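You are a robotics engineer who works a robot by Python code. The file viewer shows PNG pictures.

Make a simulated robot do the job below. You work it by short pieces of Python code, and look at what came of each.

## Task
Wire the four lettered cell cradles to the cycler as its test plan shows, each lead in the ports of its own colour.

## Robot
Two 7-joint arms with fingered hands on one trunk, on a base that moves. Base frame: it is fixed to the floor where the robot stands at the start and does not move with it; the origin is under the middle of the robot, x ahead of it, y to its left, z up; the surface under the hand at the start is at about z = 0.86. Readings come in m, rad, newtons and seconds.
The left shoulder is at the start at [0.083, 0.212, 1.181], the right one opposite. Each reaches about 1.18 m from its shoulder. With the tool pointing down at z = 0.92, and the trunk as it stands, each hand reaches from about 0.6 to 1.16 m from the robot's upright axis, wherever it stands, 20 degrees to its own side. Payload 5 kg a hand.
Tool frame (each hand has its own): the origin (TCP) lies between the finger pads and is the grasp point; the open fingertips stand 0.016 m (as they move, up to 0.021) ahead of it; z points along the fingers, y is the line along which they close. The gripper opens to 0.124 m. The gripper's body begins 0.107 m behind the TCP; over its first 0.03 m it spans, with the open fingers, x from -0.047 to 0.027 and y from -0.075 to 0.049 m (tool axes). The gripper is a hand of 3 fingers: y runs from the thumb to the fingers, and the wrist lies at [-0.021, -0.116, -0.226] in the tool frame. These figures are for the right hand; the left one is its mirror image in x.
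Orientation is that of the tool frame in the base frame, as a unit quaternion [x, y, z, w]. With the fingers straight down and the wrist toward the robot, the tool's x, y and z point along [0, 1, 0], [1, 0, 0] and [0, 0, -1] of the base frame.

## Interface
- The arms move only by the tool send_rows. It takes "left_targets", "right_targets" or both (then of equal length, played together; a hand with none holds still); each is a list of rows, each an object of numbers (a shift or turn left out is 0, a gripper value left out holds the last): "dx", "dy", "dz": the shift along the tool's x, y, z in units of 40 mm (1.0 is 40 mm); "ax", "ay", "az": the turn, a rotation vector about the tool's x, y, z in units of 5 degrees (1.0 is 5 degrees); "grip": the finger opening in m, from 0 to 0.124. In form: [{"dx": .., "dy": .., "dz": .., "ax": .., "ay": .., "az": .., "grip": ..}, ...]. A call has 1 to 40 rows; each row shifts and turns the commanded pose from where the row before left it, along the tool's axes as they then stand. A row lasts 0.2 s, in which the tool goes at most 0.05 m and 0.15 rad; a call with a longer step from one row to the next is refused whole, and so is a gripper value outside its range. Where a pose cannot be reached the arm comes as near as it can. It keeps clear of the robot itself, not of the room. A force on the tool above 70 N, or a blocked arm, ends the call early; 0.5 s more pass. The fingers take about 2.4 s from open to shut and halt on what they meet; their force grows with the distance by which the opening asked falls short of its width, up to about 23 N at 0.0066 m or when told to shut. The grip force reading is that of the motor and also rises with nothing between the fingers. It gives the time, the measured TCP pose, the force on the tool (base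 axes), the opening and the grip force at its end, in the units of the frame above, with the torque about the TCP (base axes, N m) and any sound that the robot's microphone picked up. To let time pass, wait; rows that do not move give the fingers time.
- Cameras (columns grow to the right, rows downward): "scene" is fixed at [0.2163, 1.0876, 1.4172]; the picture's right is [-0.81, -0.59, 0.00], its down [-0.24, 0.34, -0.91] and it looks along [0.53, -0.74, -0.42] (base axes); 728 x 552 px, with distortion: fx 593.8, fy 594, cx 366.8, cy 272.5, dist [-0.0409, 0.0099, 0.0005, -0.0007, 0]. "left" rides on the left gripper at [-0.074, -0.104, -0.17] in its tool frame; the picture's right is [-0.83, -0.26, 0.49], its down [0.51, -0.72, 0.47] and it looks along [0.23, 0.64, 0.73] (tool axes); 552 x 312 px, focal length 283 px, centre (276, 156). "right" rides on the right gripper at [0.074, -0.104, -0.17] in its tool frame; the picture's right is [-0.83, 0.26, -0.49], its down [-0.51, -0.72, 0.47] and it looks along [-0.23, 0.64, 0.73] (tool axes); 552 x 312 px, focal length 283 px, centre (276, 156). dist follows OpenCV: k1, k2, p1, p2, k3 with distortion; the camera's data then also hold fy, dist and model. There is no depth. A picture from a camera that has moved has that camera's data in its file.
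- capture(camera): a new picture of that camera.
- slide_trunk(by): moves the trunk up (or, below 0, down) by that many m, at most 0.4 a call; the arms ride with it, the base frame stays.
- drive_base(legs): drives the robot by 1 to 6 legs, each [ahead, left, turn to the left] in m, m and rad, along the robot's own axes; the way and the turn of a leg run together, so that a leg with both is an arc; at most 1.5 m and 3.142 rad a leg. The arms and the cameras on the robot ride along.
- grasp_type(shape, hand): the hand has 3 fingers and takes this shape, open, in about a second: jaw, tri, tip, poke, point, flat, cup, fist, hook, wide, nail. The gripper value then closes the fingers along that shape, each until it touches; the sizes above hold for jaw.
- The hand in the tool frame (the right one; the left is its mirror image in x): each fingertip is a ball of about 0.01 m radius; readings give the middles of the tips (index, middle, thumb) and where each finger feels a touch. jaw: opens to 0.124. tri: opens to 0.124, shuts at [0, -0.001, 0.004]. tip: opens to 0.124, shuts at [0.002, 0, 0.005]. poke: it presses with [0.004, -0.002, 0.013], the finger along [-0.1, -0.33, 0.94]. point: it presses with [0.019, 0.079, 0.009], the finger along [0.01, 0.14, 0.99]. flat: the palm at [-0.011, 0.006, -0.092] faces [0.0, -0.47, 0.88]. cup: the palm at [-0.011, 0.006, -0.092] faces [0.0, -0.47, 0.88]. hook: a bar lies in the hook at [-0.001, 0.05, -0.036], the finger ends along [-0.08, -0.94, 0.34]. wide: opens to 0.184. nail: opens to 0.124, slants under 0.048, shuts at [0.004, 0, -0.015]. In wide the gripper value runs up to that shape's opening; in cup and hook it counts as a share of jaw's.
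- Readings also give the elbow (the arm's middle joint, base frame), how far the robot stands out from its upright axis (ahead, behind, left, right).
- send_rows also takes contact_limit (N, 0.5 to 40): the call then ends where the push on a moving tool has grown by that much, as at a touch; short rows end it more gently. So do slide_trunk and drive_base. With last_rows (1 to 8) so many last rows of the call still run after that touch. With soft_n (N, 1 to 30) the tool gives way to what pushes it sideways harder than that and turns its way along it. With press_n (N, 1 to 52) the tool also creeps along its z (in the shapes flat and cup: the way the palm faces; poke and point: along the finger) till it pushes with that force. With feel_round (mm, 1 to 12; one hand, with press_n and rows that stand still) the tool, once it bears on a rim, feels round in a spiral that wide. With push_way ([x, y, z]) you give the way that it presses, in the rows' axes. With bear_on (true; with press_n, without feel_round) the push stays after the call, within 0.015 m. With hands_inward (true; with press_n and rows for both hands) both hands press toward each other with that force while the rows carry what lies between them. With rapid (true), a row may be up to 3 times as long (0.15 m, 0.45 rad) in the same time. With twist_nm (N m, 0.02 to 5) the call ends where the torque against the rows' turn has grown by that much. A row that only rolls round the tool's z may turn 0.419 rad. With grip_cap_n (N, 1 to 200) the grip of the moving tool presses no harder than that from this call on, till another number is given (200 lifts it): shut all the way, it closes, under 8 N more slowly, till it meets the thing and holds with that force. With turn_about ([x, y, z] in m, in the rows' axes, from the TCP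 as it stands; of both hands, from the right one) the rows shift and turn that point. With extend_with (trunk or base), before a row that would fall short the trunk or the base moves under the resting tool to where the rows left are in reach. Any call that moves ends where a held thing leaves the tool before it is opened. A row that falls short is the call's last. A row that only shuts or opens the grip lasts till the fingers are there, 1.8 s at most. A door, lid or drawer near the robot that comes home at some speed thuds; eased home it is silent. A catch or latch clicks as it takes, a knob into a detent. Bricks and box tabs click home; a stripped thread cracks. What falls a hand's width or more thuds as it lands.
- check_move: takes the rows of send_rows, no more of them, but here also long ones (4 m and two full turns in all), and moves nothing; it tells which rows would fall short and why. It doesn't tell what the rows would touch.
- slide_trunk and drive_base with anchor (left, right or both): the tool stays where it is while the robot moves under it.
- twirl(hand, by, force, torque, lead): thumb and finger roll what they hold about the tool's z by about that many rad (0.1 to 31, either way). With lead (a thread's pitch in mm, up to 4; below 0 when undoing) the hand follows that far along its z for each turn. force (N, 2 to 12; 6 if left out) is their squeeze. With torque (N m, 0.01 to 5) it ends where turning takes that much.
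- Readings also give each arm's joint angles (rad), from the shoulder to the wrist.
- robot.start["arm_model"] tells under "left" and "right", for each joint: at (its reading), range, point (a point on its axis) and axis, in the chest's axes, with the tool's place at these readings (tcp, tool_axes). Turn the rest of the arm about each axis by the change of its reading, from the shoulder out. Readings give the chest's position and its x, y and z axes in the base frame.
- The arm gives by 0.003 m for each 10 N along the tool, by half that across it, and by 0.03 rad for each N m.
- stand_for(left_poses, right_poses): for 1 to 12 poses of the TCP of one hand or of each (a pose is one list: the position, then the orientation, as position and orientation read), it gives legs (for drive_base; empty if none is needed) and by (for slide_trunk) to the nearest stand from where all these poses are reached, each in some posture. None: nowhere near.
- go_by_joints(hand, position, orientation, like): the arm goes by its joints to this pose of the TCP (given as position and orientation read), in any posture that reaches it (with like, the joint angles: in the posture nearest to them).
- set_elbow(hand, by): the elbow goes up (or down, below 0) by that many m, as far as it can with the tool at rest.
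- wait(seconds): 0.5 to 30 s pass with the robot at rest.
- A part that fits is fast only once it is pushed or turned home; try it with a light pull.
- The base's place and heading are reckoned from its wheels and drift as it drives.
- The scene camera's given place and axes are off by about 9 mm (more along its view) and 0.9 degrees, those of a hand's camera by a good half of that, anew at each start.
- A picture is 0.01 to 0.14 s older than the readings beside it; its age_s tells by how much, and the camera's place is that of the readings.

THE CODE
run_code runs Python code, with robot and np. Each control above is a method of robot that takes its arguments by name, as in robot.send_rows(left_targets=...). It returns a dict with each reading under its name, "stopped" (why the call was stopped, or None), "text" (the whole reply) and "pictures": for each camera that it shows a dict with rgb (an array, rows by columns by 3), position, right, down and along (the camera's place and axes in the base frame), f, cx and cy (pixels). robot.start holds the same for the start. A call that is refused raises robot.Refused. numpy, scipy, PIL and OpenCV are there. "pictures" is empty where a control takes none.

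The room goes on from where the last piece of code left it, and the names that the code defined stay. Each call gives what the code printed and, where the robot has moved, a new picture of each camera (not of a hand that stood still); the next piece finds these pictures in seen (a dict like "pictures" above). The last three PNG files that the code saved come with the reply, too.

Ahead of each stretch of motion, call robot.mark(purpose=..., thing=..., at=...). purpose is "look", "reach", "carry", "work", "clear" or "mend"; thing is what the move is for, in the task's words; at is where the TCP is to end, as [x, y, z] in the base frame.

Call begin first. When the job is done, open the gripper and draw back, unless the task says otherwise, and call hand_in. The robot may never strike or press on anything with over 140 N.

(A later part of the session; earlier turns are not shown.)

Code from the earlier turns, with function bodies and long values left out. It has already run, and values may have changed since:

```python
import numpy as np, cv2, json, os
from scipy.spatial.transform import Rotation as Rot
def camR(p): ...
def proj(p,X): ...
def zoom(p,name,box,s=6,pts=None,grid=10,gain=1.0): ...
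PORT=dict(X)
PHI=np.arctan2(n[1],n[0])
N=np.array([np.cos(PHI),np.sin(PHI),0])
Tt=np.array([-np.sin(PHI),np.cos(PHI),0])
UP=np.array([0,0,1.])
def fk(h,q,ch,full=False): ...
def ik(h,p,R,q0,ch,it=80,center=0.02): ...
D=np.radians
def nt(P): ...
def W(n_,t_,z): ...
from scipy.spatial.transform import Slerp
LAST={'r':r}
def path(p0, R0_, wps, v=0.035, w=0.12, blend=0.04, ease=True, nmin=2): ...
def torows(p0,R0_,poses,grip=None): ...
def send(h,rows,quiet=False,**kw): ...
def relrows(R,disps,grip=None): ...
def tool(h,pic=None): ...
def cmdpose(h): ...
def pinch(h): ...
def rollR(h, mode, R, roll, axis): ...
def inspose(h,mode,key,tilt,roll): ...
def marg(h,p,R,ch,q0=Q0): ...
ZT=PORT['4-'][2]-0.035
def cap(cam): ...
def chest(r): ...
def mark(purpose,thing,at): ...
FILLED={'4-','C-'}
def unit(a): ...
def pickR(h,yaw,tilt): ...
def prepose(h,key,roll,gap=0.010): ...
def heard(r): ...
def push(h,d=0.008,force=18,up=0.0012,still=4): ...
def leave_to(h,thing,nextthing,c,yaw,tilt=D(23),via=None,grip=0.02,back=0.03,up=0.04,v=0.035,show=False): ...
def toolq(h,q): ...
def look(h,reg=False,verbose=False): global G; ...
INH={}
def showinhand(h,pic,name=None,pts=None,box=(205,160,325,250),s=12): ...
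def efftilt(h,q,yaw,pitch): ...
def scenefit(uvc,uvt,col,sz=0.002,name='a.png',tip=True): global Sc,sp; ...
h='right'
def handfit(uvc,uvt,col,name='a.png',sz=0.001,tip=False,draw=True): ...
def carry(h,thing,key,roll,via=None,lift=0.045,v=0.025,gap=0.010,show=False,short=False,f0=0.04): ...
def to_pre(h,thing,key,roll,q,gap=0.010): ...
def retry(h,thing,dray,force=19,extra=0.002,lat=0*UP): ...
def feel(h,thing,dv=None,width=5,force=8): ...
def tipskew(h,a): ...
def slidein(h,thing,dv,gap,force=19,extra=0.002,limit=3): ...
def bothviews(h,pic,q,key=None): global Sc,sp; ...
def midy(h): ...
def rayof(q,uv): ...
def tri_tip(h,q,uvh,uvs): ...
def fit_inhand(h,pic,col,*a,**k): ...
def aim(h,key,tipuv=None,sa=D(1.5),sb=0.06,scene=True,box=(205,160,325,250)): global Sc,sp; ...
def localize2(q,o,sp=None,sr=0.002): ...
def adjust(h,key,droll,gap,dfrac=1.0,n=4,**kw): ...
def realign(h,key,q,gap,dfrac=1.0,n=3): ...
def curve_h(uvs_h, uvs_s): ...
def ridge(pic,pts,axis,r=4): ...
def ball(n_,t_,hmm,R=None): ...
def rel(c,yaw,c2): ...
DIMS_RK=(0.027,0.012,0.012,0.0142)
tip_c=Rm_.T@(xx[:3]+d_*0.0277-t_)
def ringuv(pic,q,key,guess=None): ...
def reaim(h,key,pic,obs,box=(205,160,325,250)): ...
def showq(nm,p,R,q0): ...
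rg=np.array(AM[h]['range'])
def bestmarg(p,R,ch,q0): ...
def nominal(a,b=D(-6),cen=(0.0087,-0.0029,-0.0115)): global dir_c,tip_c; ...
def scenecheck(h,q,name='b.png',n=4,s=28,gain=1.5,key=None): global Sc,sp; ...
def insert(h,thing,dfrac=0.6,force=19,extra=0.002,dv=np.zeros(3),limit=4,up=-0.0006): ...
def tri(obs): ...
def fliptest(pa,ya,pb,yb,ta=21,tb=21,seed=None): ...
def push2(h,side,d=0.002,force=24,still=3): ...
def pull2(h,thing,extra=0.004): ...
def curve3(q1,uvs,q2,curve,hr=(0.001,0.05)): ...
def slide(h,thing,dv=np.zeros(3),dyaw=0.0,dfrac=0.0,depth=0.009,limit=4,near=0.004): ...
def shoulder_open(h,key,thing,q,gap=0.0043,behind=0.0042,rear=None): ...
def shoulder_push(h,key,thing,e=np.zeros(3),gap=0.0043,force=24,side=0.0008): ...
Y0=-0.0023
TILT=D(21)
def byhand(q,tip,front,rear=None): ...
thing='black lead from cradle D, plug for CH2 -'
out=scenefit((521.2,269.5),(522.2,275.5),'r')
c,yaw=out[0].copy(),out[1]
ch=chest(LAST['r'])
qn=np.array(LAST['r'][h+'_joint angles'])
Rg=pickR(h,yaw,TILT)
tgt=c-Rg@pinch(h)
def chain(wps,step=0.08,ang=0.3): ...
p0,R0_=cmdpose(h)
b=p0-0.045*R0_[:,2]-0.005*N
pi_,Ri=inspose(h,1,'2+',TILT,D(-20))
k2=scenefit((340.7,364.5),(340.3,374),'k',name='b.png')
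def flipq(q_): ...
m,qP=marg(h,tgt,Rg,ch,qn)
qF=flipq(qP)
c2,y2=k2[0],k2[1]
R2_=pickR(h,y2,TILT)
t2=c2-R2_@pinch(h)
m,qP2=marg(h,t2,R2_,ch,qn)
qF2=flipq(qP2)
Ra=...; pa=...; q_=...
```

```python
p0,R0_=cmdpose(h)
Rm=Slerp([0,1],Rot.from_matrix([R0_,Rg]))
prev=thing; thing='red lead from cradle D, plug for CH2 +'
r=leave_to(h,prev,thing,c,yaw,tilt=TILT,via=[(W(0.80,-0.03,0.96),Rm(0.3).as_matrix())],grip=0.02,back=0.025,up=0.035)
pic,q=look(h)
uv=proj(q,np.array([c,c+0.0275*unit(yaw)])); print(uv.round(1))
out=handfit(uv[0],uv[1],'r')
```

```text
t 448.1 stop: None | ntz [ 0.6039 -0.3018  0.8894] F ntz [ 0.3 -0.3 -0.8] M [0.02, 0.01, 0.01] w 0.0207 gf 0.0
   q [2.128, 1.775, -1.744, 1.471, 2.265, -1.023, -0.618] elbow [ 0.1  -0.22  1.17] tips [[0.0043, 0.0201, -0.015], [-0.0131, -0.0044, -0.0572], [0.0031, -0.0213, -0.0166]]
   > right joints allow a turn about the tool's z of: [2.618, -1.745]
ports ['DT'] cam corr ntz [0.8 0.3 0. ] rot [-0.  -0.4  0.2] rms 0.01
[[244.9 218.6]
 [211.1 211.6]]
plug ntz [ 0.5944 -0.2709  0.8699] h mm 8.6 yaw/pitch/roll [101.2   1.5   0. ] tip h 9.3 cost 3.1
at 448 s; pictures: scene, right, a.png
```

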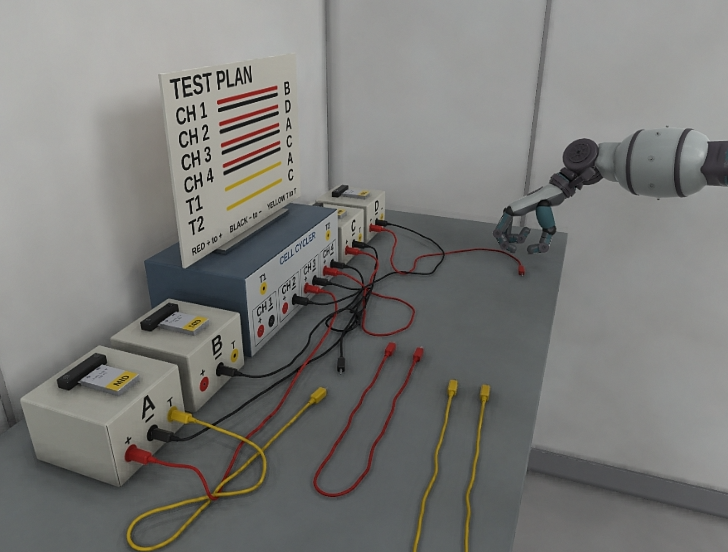

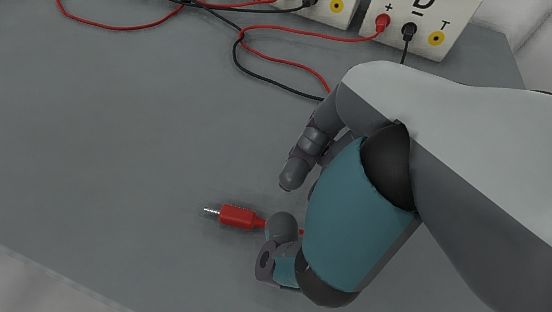

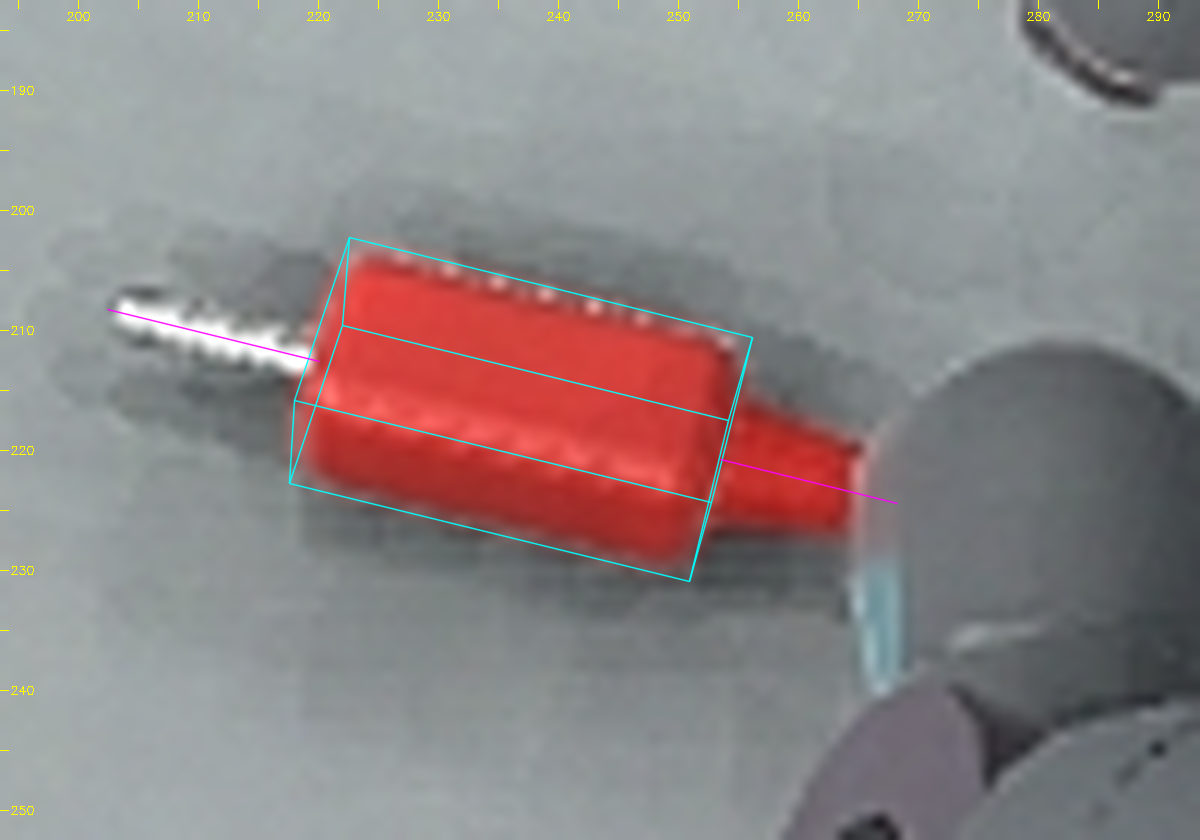

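```python
def onray(q,c,z): 
    d=c-q['position']; return q['position']+d*(z-q['position'][2])/d[2]
def grasp2(h,thing,c,yaw,q,tilt=TILT,dz=-0.0002,dyaw=0,back=0.0035,grip=None,roll=0,shift=0,limit=3):
    p0,R0_=toolq(h,q); pd=unit(yaw); Rg=pickR(h,yaw+dyaw,tilt)
    if roll: Rg=rollR(h,1,Rg,roll,pd)
    tgt=c-back*pd-Rg@pinch(h)+dz*UP+shift*Rg[:,1]
    ps=path(p0,R0_,[(tgt+0.02*UP-0.002*pd,Rg),(tgt,Rg)],v=0.006,blend=0.012,ease=False)
    mark('reach',thing,tgt); off=p0-tool(h)[0]; f0=LAST['r'][h+'_force'][2]
    r=send(h,torows(p0,R0_,ps,[grip]+[None]*(len(ps)-1))+[{},{}],contact_limit=limit,quiet=True)
    p1,R1=tool(h); err=p1+off-tgt; F=r.get(h+'_mean force',r[h+'_force']); tc=r.get(h+'_touch')
    print('descent:',r['stopped'] and 'stopped','err mm',(nt(err)*1000).round(1),'F',nt(F).round(1),'touch',tc,'elbow',nt(r[h+'_elbow']).round(2))
    LAST['pre']=cap(h); LAST['tgt']=tgt
    if err[2]>0.003: print('too high, not closing'); return False
    rows=[{'grip':0.0},{}]
    if F[2]>1.0 or (tc and (tc[0] or tc[2])):
        rows=relrows(R1,[(0.0005+0.00025*max(F[2],0))*UP])+rows; print('eased up')
    r=send(h,rows,grip_cap_n=15,quiet=True)
    print('closed: w',r[h+'_grip_width'],'gf',r[h+'_grasp_force'],'F',nt(r[h+'_mean force'] if h+'_mean force' in r else r[h+'_force']).round(1),'touch',r.get(h+'_touch'),'tips',r[h+'_fingertips'])
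    return True
c=onray(q,out[0],ZT+0.0070); yaw=out[1]
ok=grasp2(h,thing,c,yaw,q)
pic,q=look(h)
zoom(pic,'a.png',(205,160,325,250),10,gain=1.6,grid=5)
zoom(LAST['pre'],'b.png',(205,160,325,250),8,gain=1.6,grid=5)
```

```text
descent: stopped err mm [-0.3  0.6 -0.3] F [-0.4 -0.   2.1] touch [None, None, [-0.0021, -0.0131, -0.0065]] elbow [ 0.09 -0.21  1.17]
eased up
closed: w 0.0091 gf 6.3 F [-0.1  0.4  0.7] touch [[0.0051, 0.0055, -0.0153], None, [0.004, -0.0074, -0.016]] tips [[0.006, 0.0132, -0.0153], [-0.0122, -0.0041, -0.0627], [0.0029, -0.0157, -0.0174]]
ports ['DT'] cam corr ntz [ 0.1  1.1 -0. ] rot [0.2 0.4 0.5] rms 0.02
at 452 s; pictures: scene, right, a.png, b.png
```

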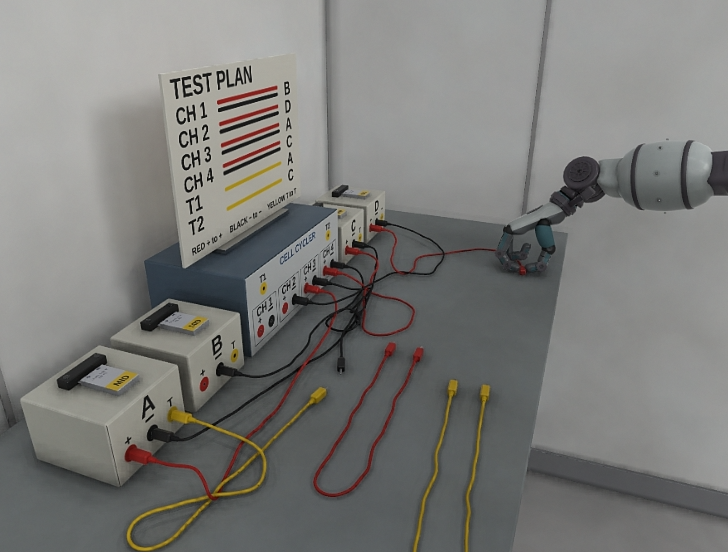

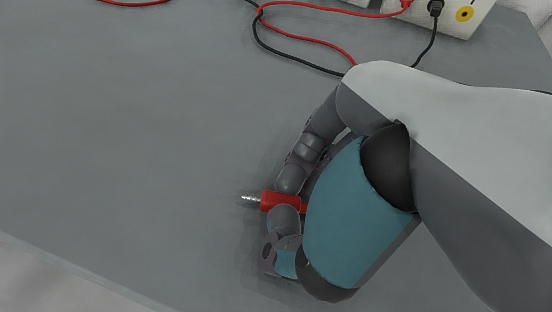

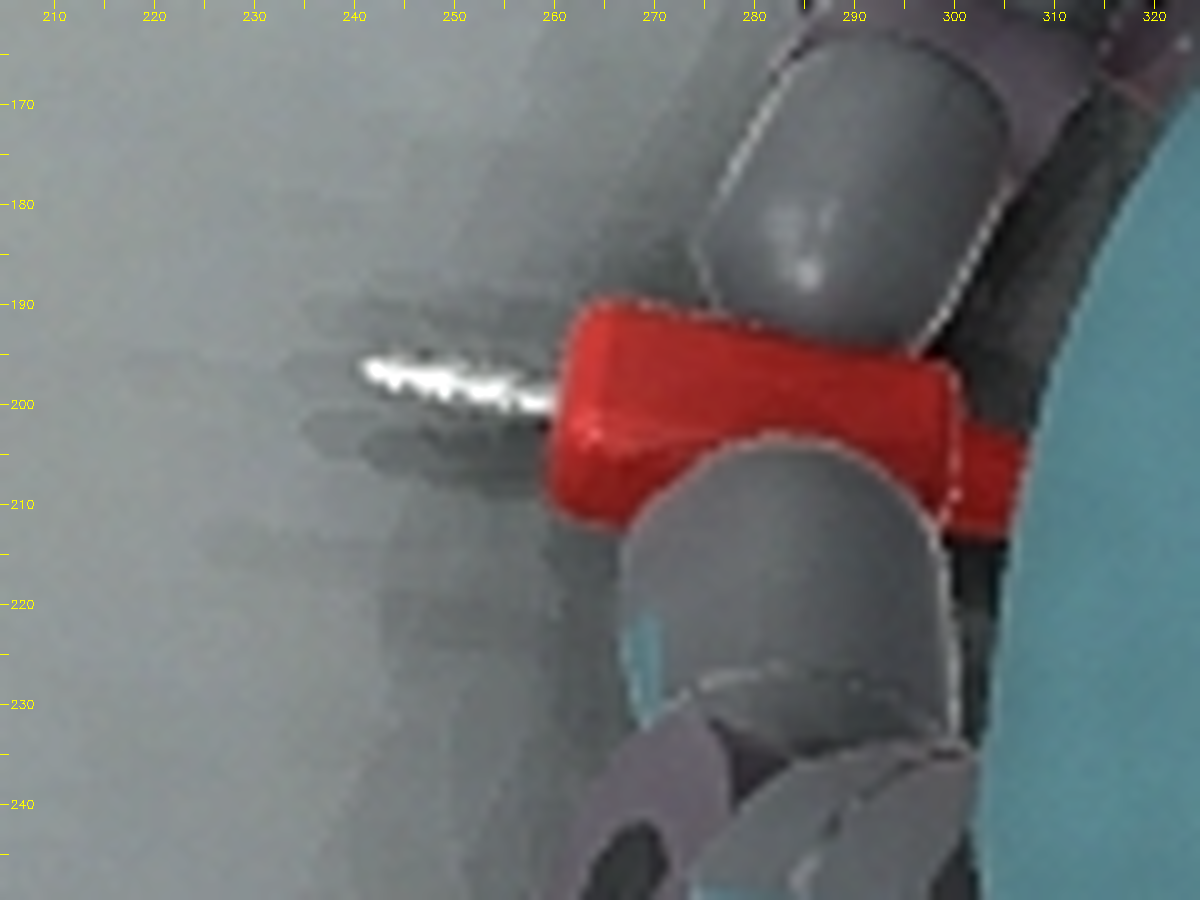

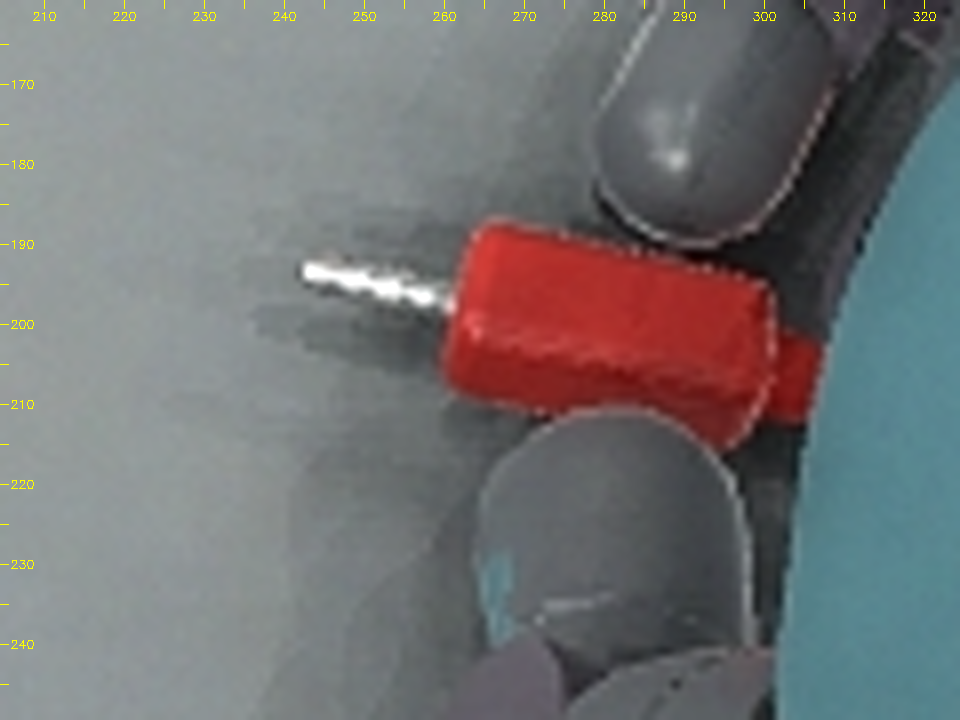

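```python
a0=efftilt(h,q,yaw,0.0); print(np.degrees(a0))
fit_inhand(h,pic,'r',a0,sa=D(1.5),b0=tipskew(h,a0),sb=0.06,start=np.array([0.008,Y0,-0.012,a0/50,D(-6)/50,0]))
nominal(a0)
r=carry(h,thing,'2+',D(-20),via=[(W(0.70,-0.10,0.925),0.4),(W(0.82,0.07,0.925),0.85)],short=True)
pic,q=look(h)
fit_inhand(h,pic,'r',a0,sa=D(2),b0=tipskew(h,a0),sb=0.06,start=np.array([0.008,Y0,-0.012,a0/50,D(-4)/50,0]))
print('finger skew',np.degrees(tipskew(h,a0)).round(1))
showinhand(h,pic,'a.png',box=(205,160,325,250))
scenecheck(h,q)
```

```text
20.78023297042038
in hand: centre [  7.1  -2.3 -11.6] tip [32.6 -7.1 -1.8] tilt/skew/roll [20.9 -9.8  0.6] tip px [240.6 196.5] cost 3.2
t 458.0 stop: None | ntz [0.8994 0.1252 0.9065] F ntz [ 0.   0.1 -0.5] M [0.0, -0.02, 0.0] w 0.0065 gf 10.3
   q [2.258, 0.632, -2.007, 1.833, 0.885, -2.019, 2.812] elbow [ 0.58 -0.04  1.22] tips [[0.0056, 0.0121, -0.0142], [-0.0116, -0.0017, -0.072], [0.0025, -0.0163, -0.016]]
   > right_touch: [[0.0042, 0.0049, -0.012], -, [0.0025, -0.0074, -0.0144]]
   > right joints allow a turn about the tool's z of: [0.175, -2.443]
ports ['T1', 'T2', '1-', '2+'] cam corr ntz [-1.2 -2.1  0.8] rot [-0.1 -0.1 -0.8] rms 0.06
in hand: centre [  6.5  -2.3 -10. ] tip [32.2 -6.3 -0.4] tilt/skew/roll [20.6 -8.3  0.7] tip px [240.7 196.7] cost 6.2
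finger skew -7.1
px per mm: up [-0.01 -0.49] left [-0.23  0.24]
at 458 s; pictures: scene, right, a.png, b.png
```

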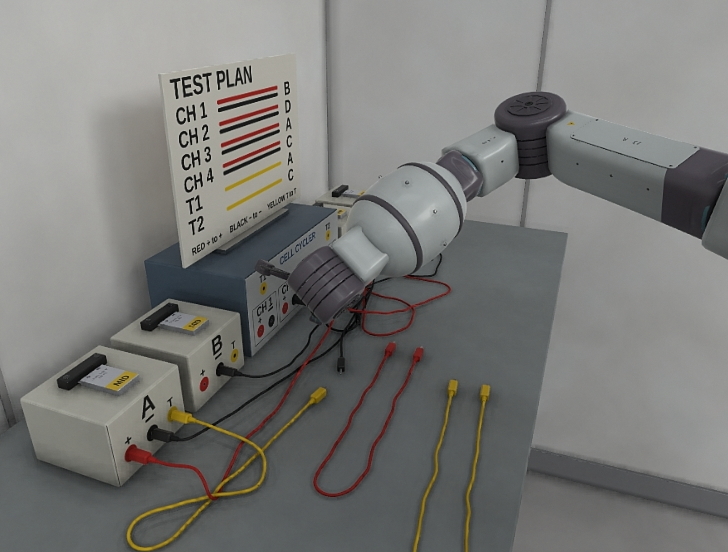

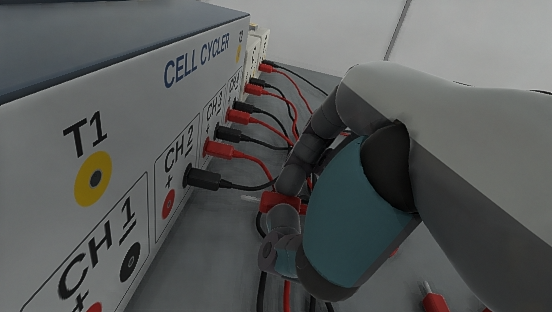

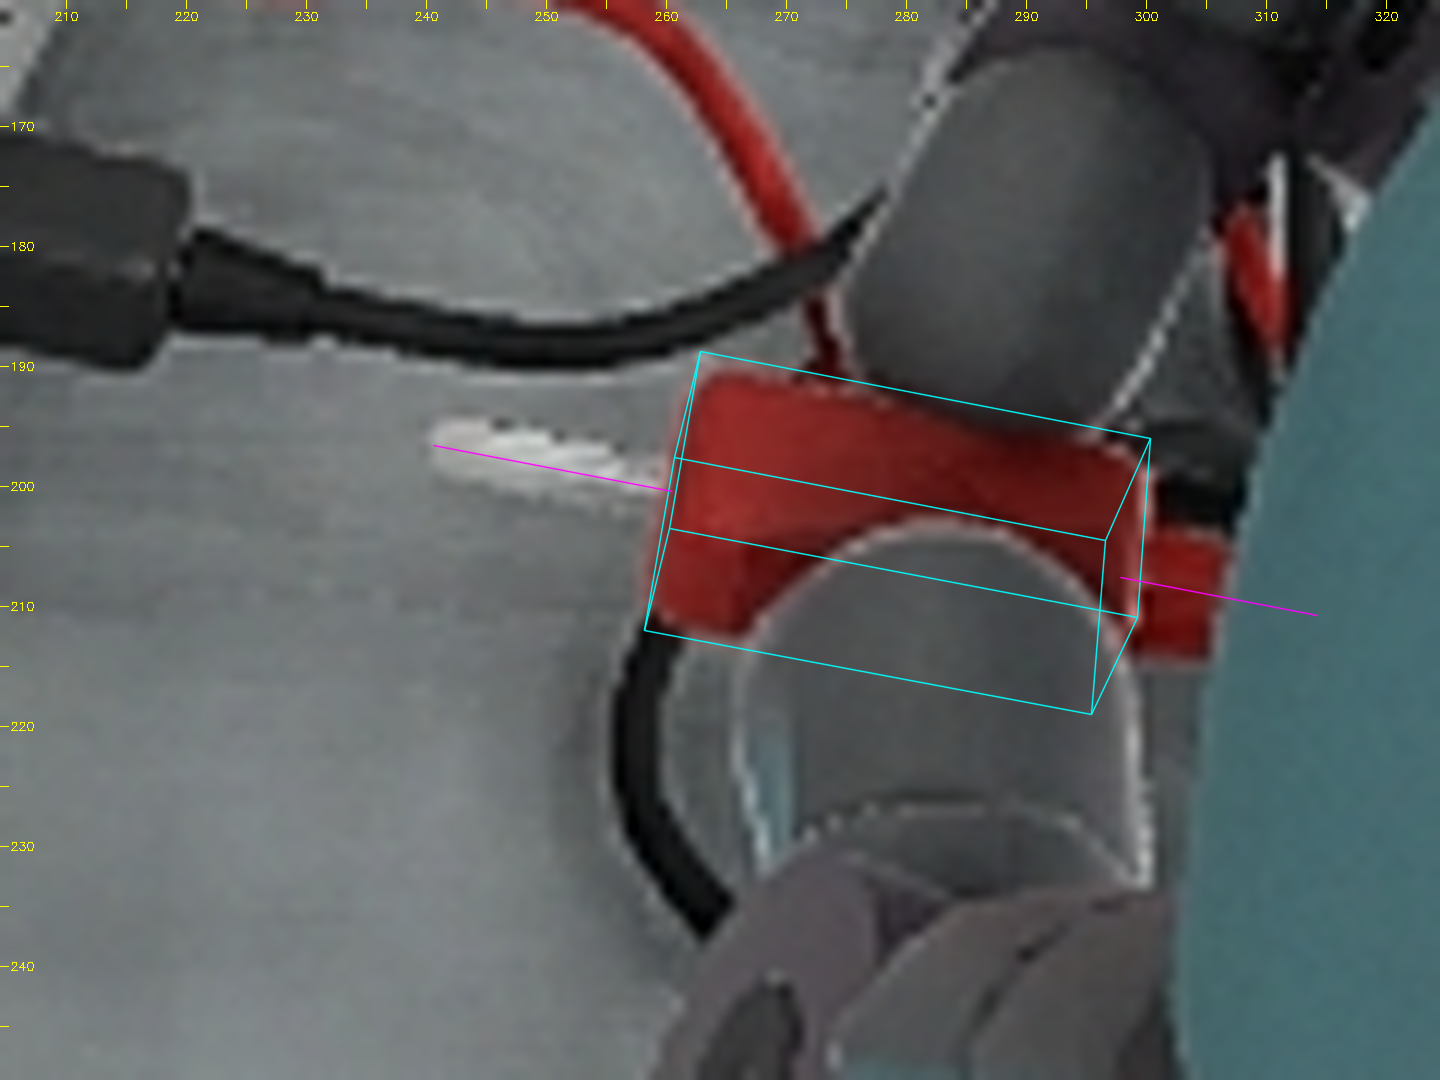

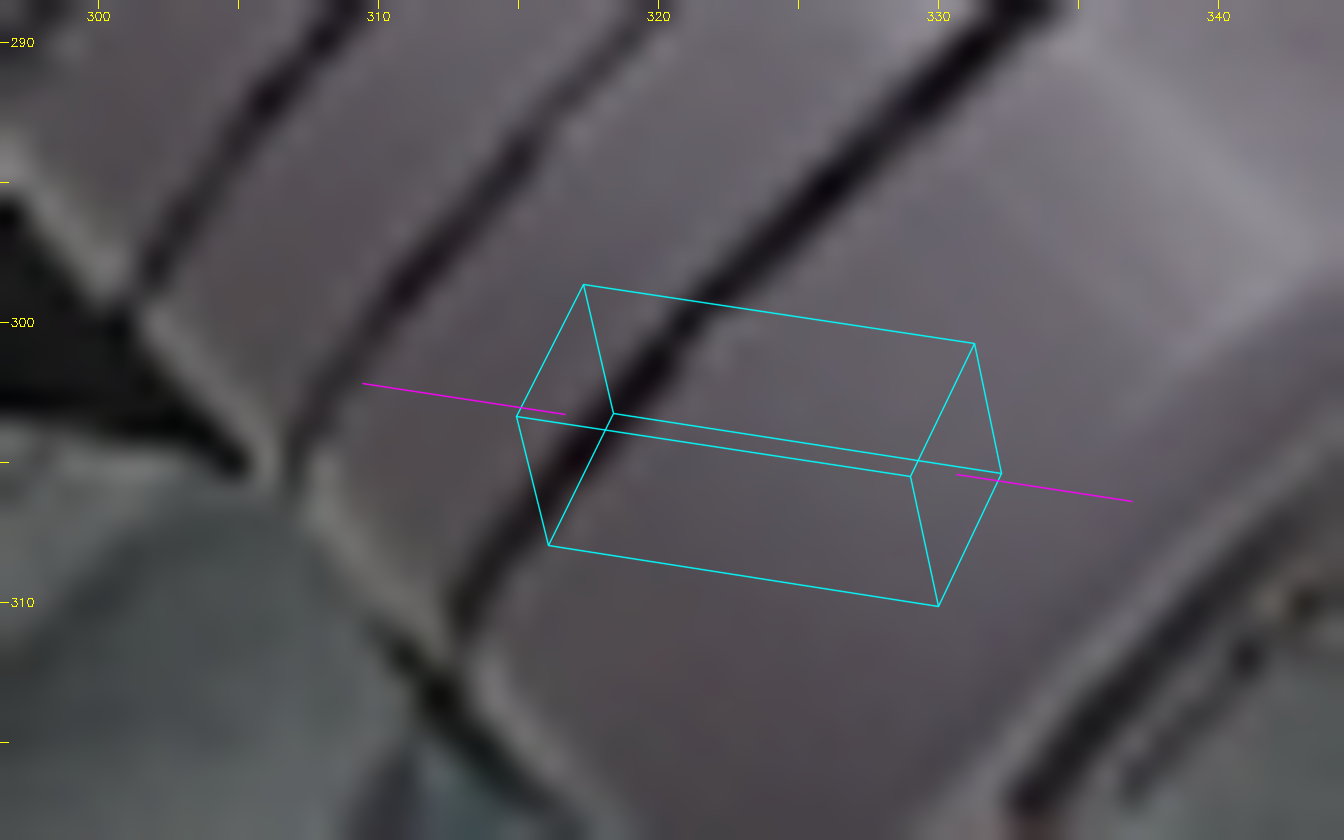

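```python
pre,Ri=prepose(h,'2+',D(-20),0.009); p0,R0_=toolq(h,q)
print('camera at pre',nt(pre+Ri@np.array([0.074,-0.104,-0.17])).round(3))
ps=path(p0,R0_,[(pre-0.011*N+0.003*UP,Ri),(pre,Ri),(pre+0.03*N,Ri)],v=0.015,w=0.1,blend=0.012)
tx=robot.check_move(right_targets=torows(p0,R0_,ps))['text']; print(tx)
if tx.startswith('every'):
    r=to_pre(h,thing,'2+',D(-20),q,gap=0.009)
    pic,q,e=aim(h,'2+',scene=False)
```

```text
camera at pre [0.965 0.283 1.025]
every row is in reach
right fingertips at the last pose, as now bent (base frame): [[0.897, 0.369, 0.906], [0.854, 0.392, 0.944], [0.89, 0.395, 0.897]]
t 459.6 stop: None | ntz [0.9407 0.124  0.888 ] F ntz [ 0.5  0.5 -0.2] M [-0.01, 0.01, 0.04] w 0.0065 gf 9.9
   q [2.229, 0.569, -2.016, 1.689, 0.881, -1.96, 2.8] elbow [ 0.6  -0.02  1.2 ] tips [[0.0064, 0.0113, -0.0139], [-0.012, -0.0014, -0.0711], [0.0041, -0.0156, -0.0161]]
   > right_touch: [[0.0053, 0.0045, -0.0143], -, [0.0053, -0.0083, -0.0143]]
   > right joints allow a turn about the tool's z of: [0.175, -2.443]
ports ['T1', '1-', '2+'] cam corr ntz [-1.4 -0.2  0.2] rot [ 0.3 -0.4  0.2] rms 0.45
in hand: centre [ 7.  -2.3 -9.6] tip [32.6 -6.1  0. ] tilt/skew/roll [20.6 -7.9 -1.2] tip px [239.9 196.3] cost 1.8
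port-tip mm [ 9.7  0.6 -1.9] dir [1.    0.004 0.004] finger skew -6.2
at 460 s; pictures: scene, right, a.png
```

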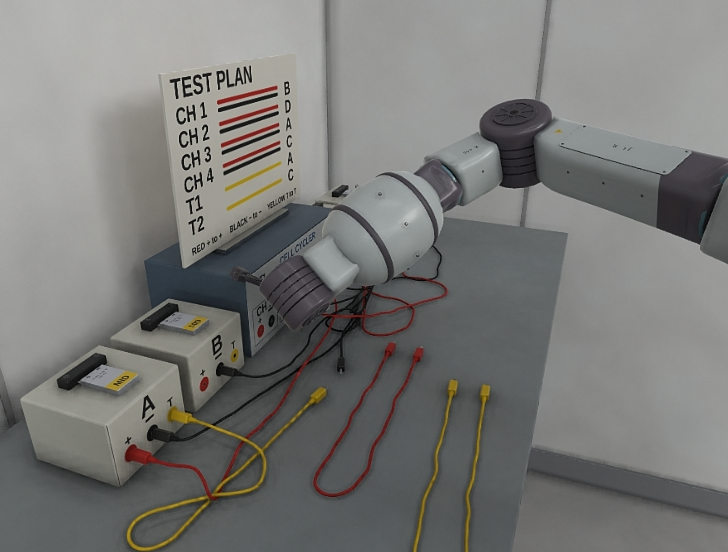

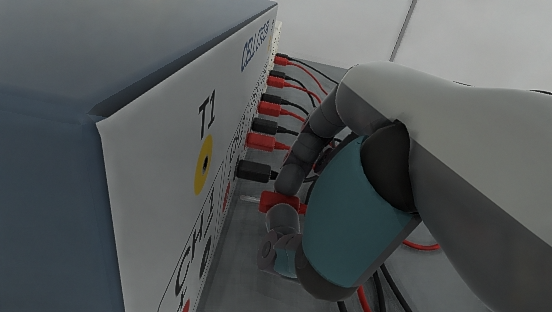

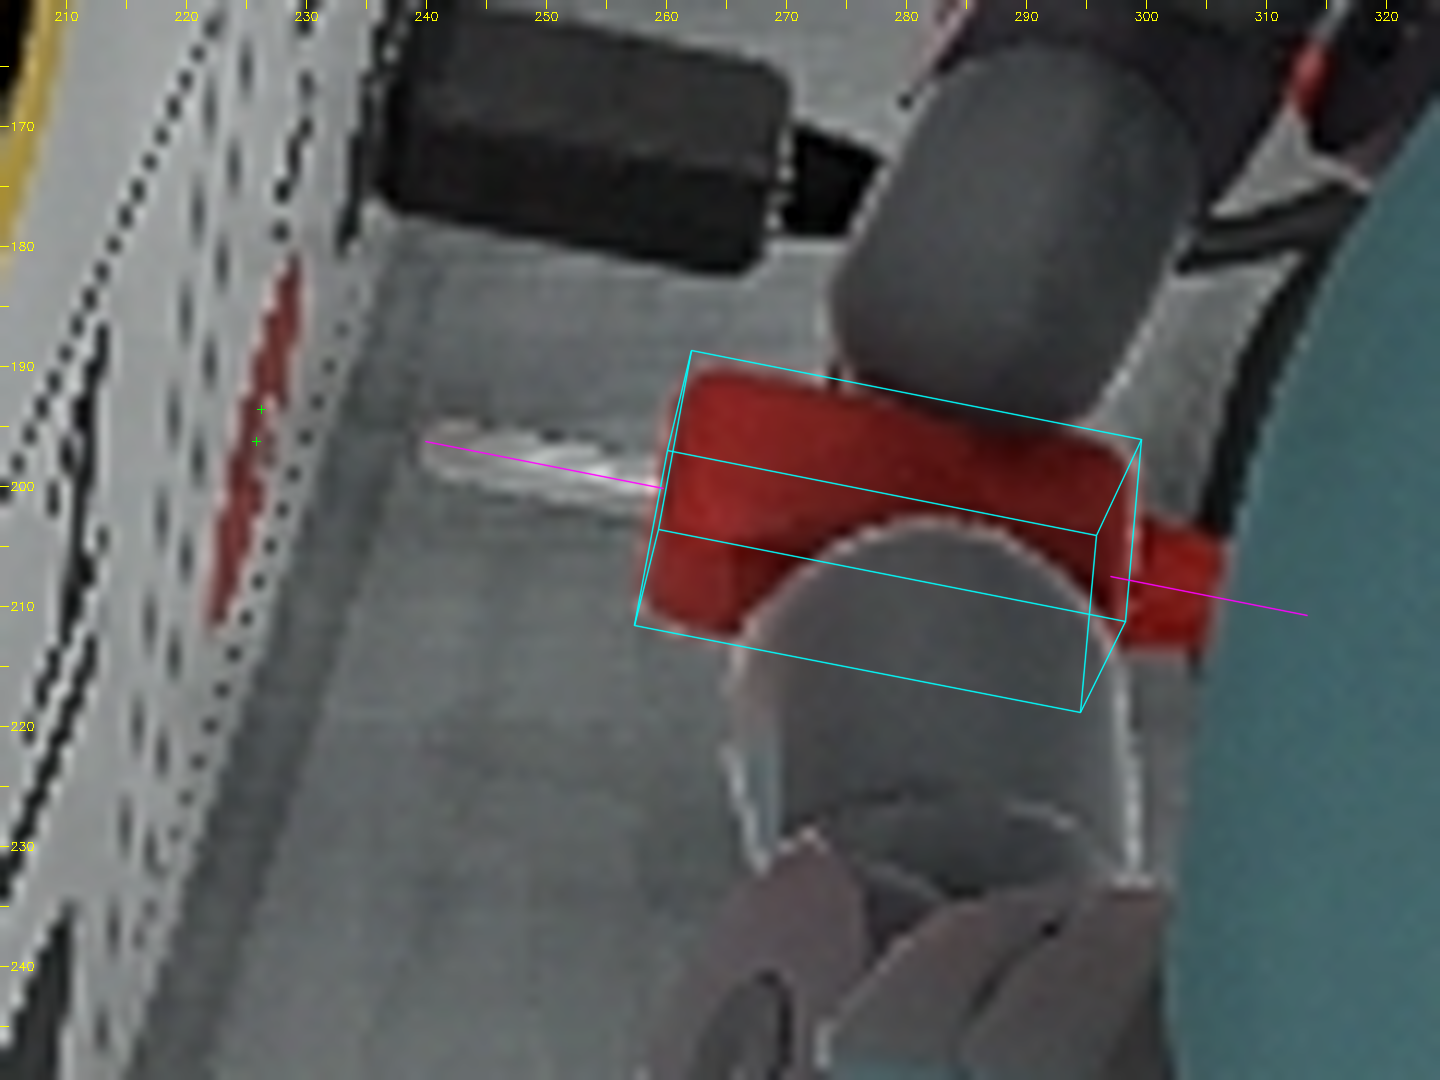

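```python
I=INH[h]
fit_inhand(h,pic,'r',I['x'][3]*50,sa=D(1.5),b0=I['x'][4]*50,sb=0.06,start=I['x'],tipuv=np.array([239.5,196.9]))
tw=q['position']+camR(q)@tip_c; e=PORT['2+']-tw; LAST['aim']=('2+',e,toolq(h,q)); print((nt(e)*1000).round(1))
dep=slide(h,thing,dv=0.0003*Tt+0.0004*UP,dfrac=0.0,depth=0.009,limit=3.5)
pic,q=look(h)
zoom(pic,'a.png',(205,160,325,250),12,gain=1.6,grid=5,pts=proj(q,PORT['2+'][None]))
```

```text
in hand: centre [ 7.  -2.3 -9.6] tip [32.7 -6.5  0.1] tilt/skew/roll [20.8 -8.7 -1.8] tip px [239.7 196.8] cost 2.6
[ 9.6  0.3 -1.7]
slide in: stopped tip past port mm: reading [ 6.   1.6 -0.9] cmd [ 4.5 -0.3  0.1] F [ 0.5  0.3 -0.1] [] [[0.0015, 0.0054, -0.0109], None, [0.002, -0.0082, -0.0133]]
ports [] cam corr ntz [0. 0. 0.] rot [0. 0. 0.] rms None
at 462 s; pictures: scene, right, a.png
```

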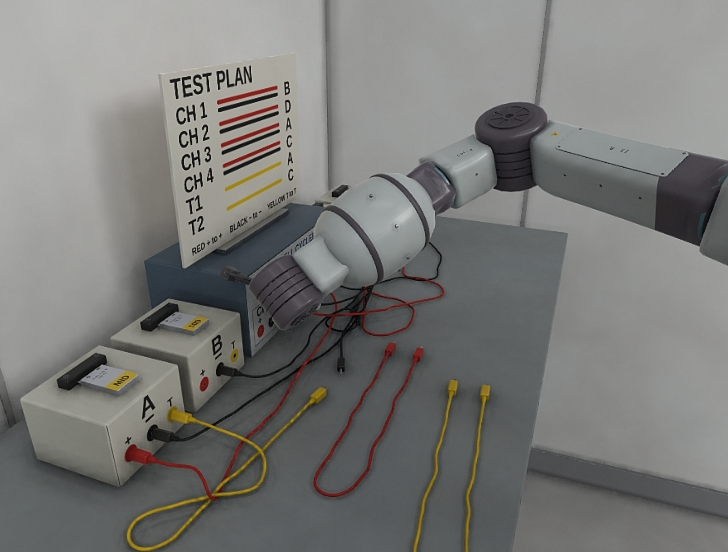

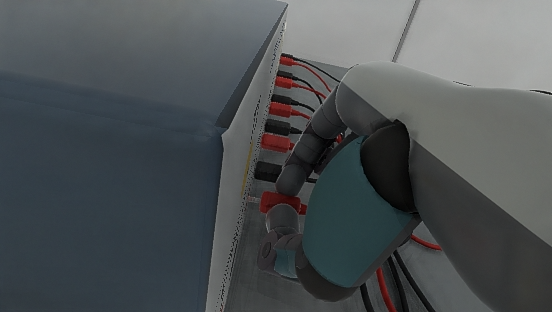

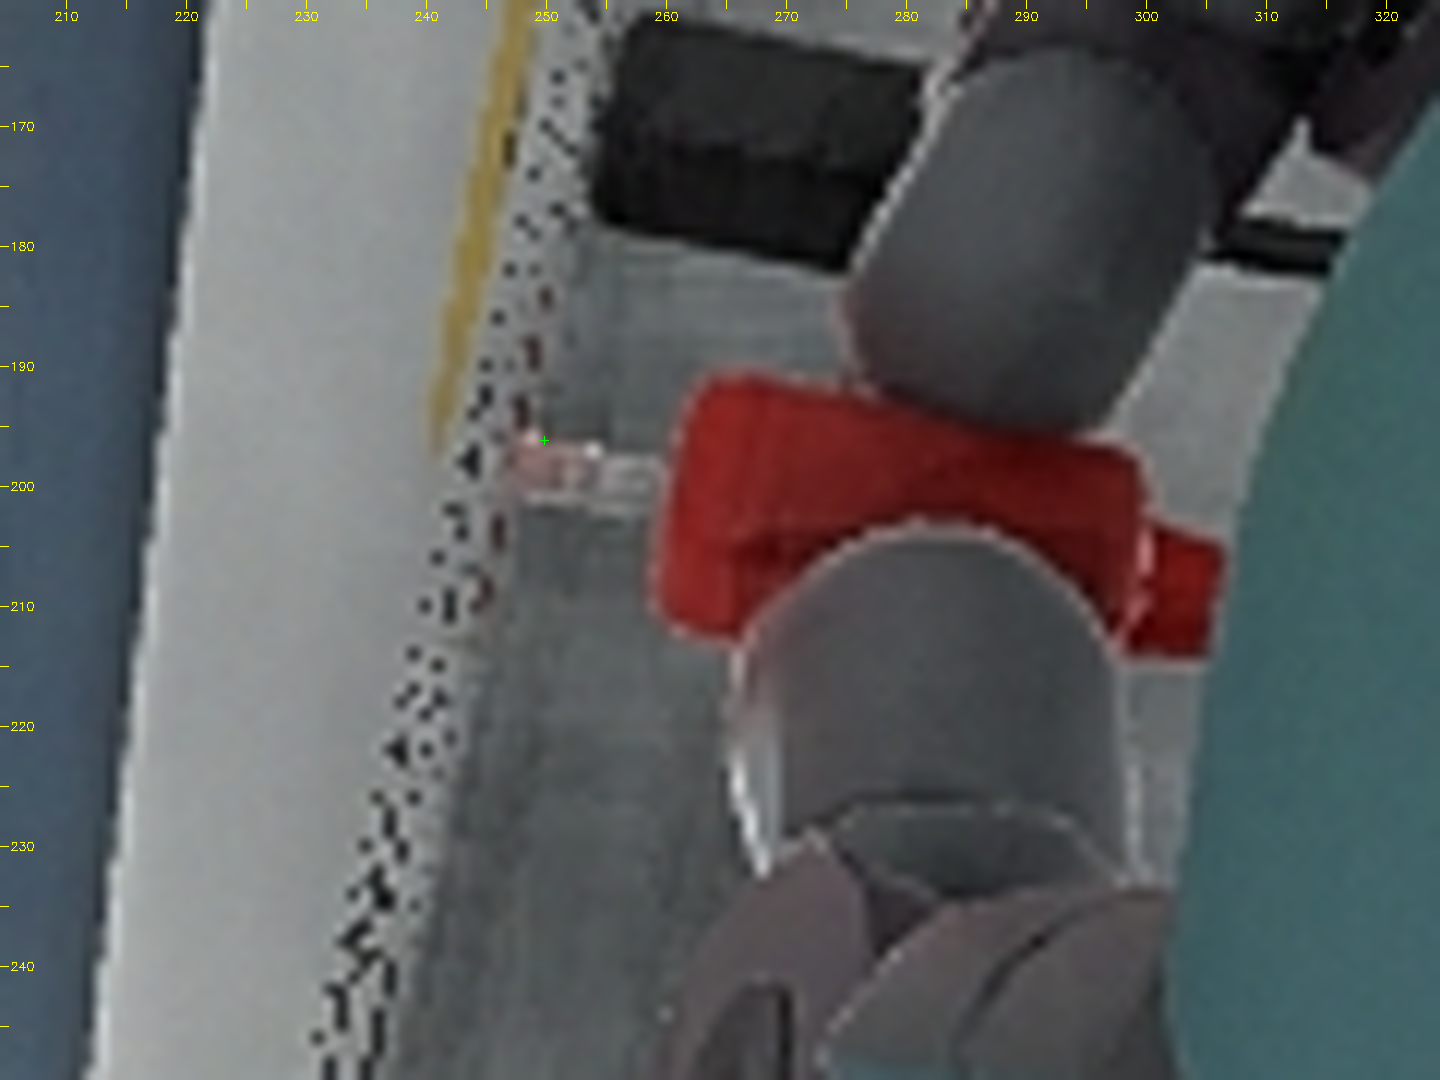

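```python
pp,RR=tool(h); mark('work',thing,pp+0.005*N)
dv=0.005*N-0.0004*UP
r=send(h,relrows(RR,[dv/2,dv/2]+[0*UP]*2),press_n=9,push_way=[float(v) for v in RR.T@N],quiet=True)
print('F',nt(r[h+'_mean force']).round(1),'moved',(nt(tool(h)[0]-pp)*1000).round(1),'w',r[h+'_grip_width'],'gf',r[h+'_grasp_force'],heard(r),r[h+'_fingertips'])
pic,q=look(h)
zoom(pic,'a.png',(205,160,325,250),12,gain=1.6,grid=5,pts=proj(q,np.array([PORT['2+'],PORT['2+']-0.004*N,PORT['2+']-0.031*N])))
```

```text
F [-6.2 -1.4  0.2] moved [ 4.8 -1.7  0.5] w 0.0065 gf 22.7 [] [[0.014, 0.0109, -0.0154], [-0.012, -0.0014, -0.0711], [0.0032, -0.015, -0.0165]]
ports [] cam corr ntz [0. 0. 0.] rot [0. 0. 0.] rms None
at 463 s; pictures: scene, right, a.png
```

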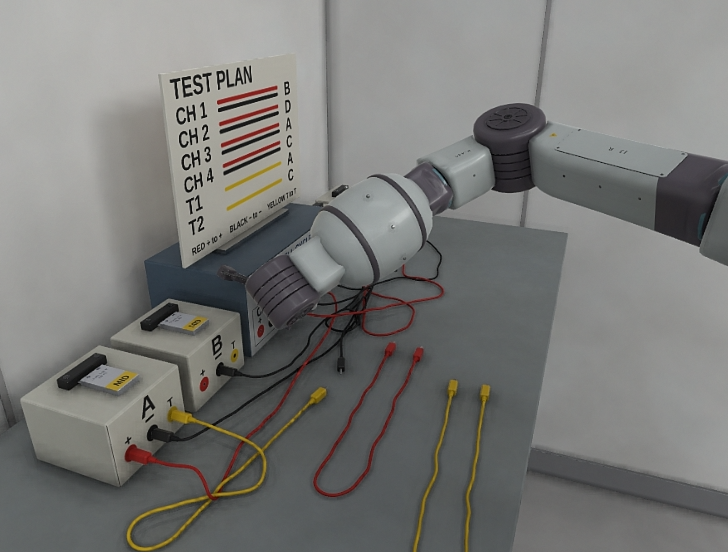

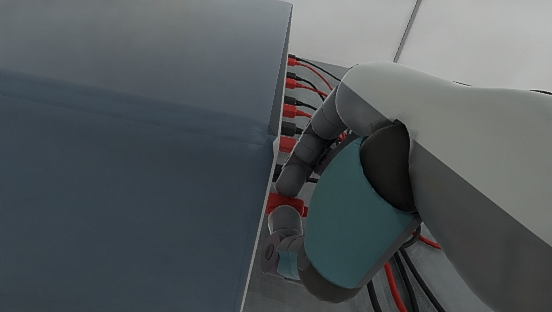

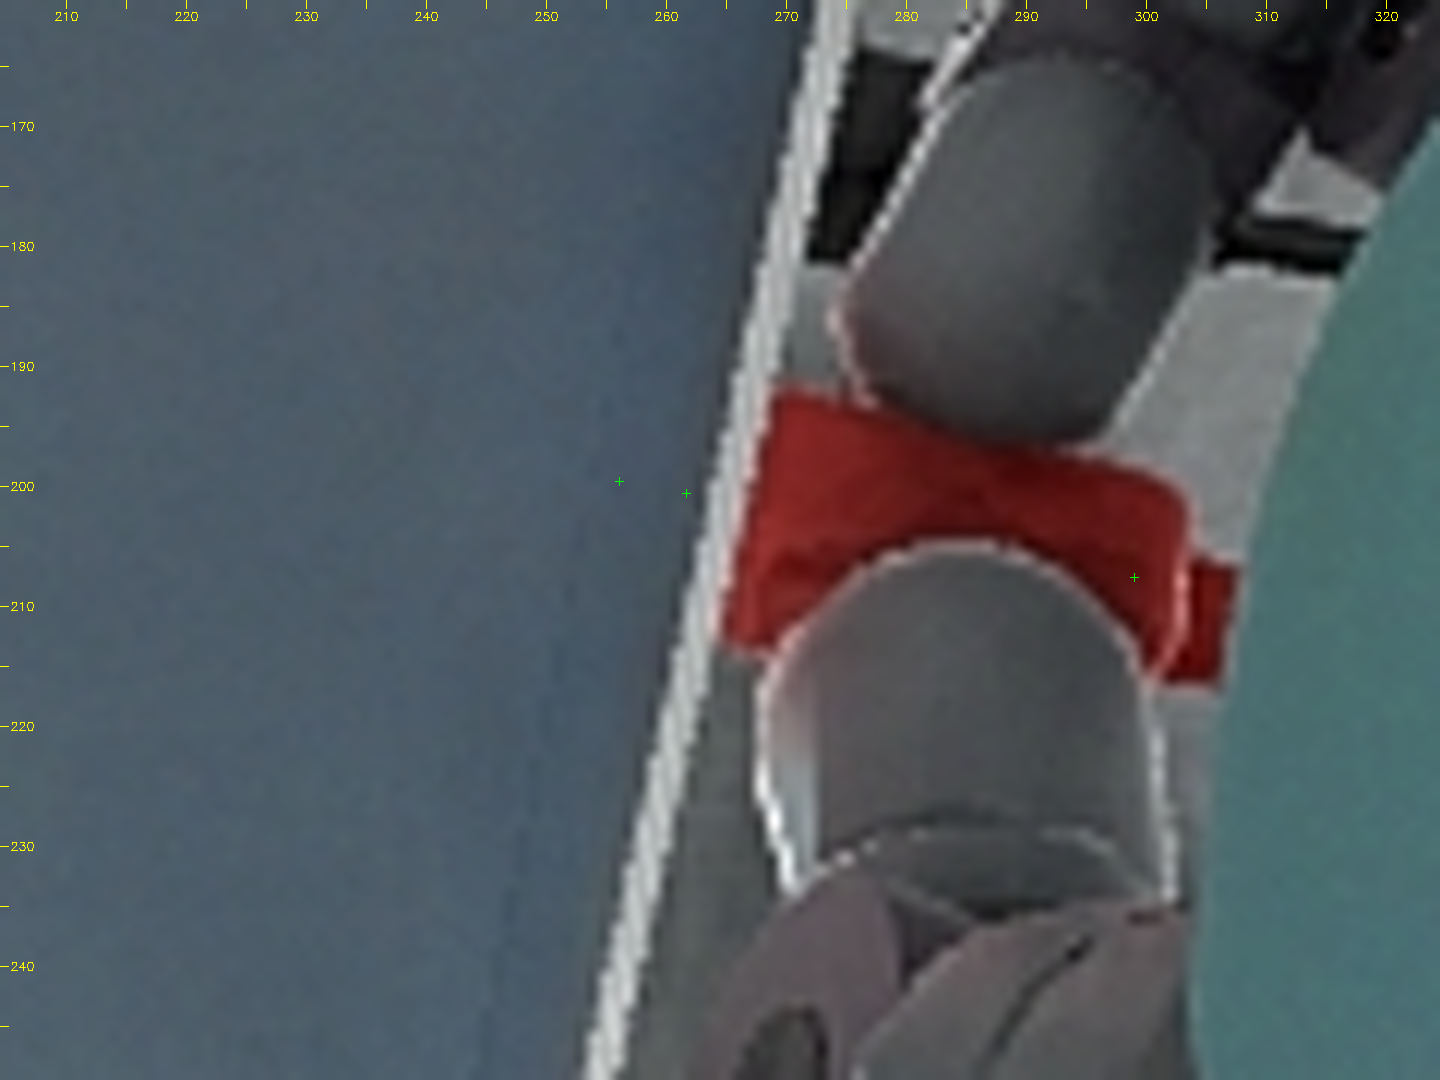

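```python
r=push(h,d=0.007,force=19,up=-0.0006,still=3)
print(r[h+'_fingertips'])
if heard(r):
    pull2(h,thing,extra=0.002); FILLED.add('2+')
pic,q=look(h)
zoom(pic,'a.png',(205,160,325,250),10,gain=1.6,grid=5,pts=proj(q,np.array([PORT['2+'],PORT['2+']-0.004*N,PORT['2+']-0.031*N])))
```

```text
push: F [-14.1  -0.9   0.5] last [-16.6   0.7  -0.6] moved mm [ 7.1  0.3 -0.5] w 0.007 gf 22.9 None ['heard: snap'] touch [[0.0027, 0.0049, -0.0109], None, [0.0024, -0.0083, -0.0119]]
[[0.0073, 0.012, -0.0154], [-0.012, -0.0014, -0.0711], [0.0028, -0.0156, -0.017]]
pull: F [ 7.9 -0.5  0.1] last [ 6.6 -0.   0.6] moved mm [-4.9 -0.3 -1.1] w 0.0064 []
ports [] cam corr ntz [0. 0. 0.] rot [0. 0. 0.] rms None
at 466 s; pictures: scene, a.png
```

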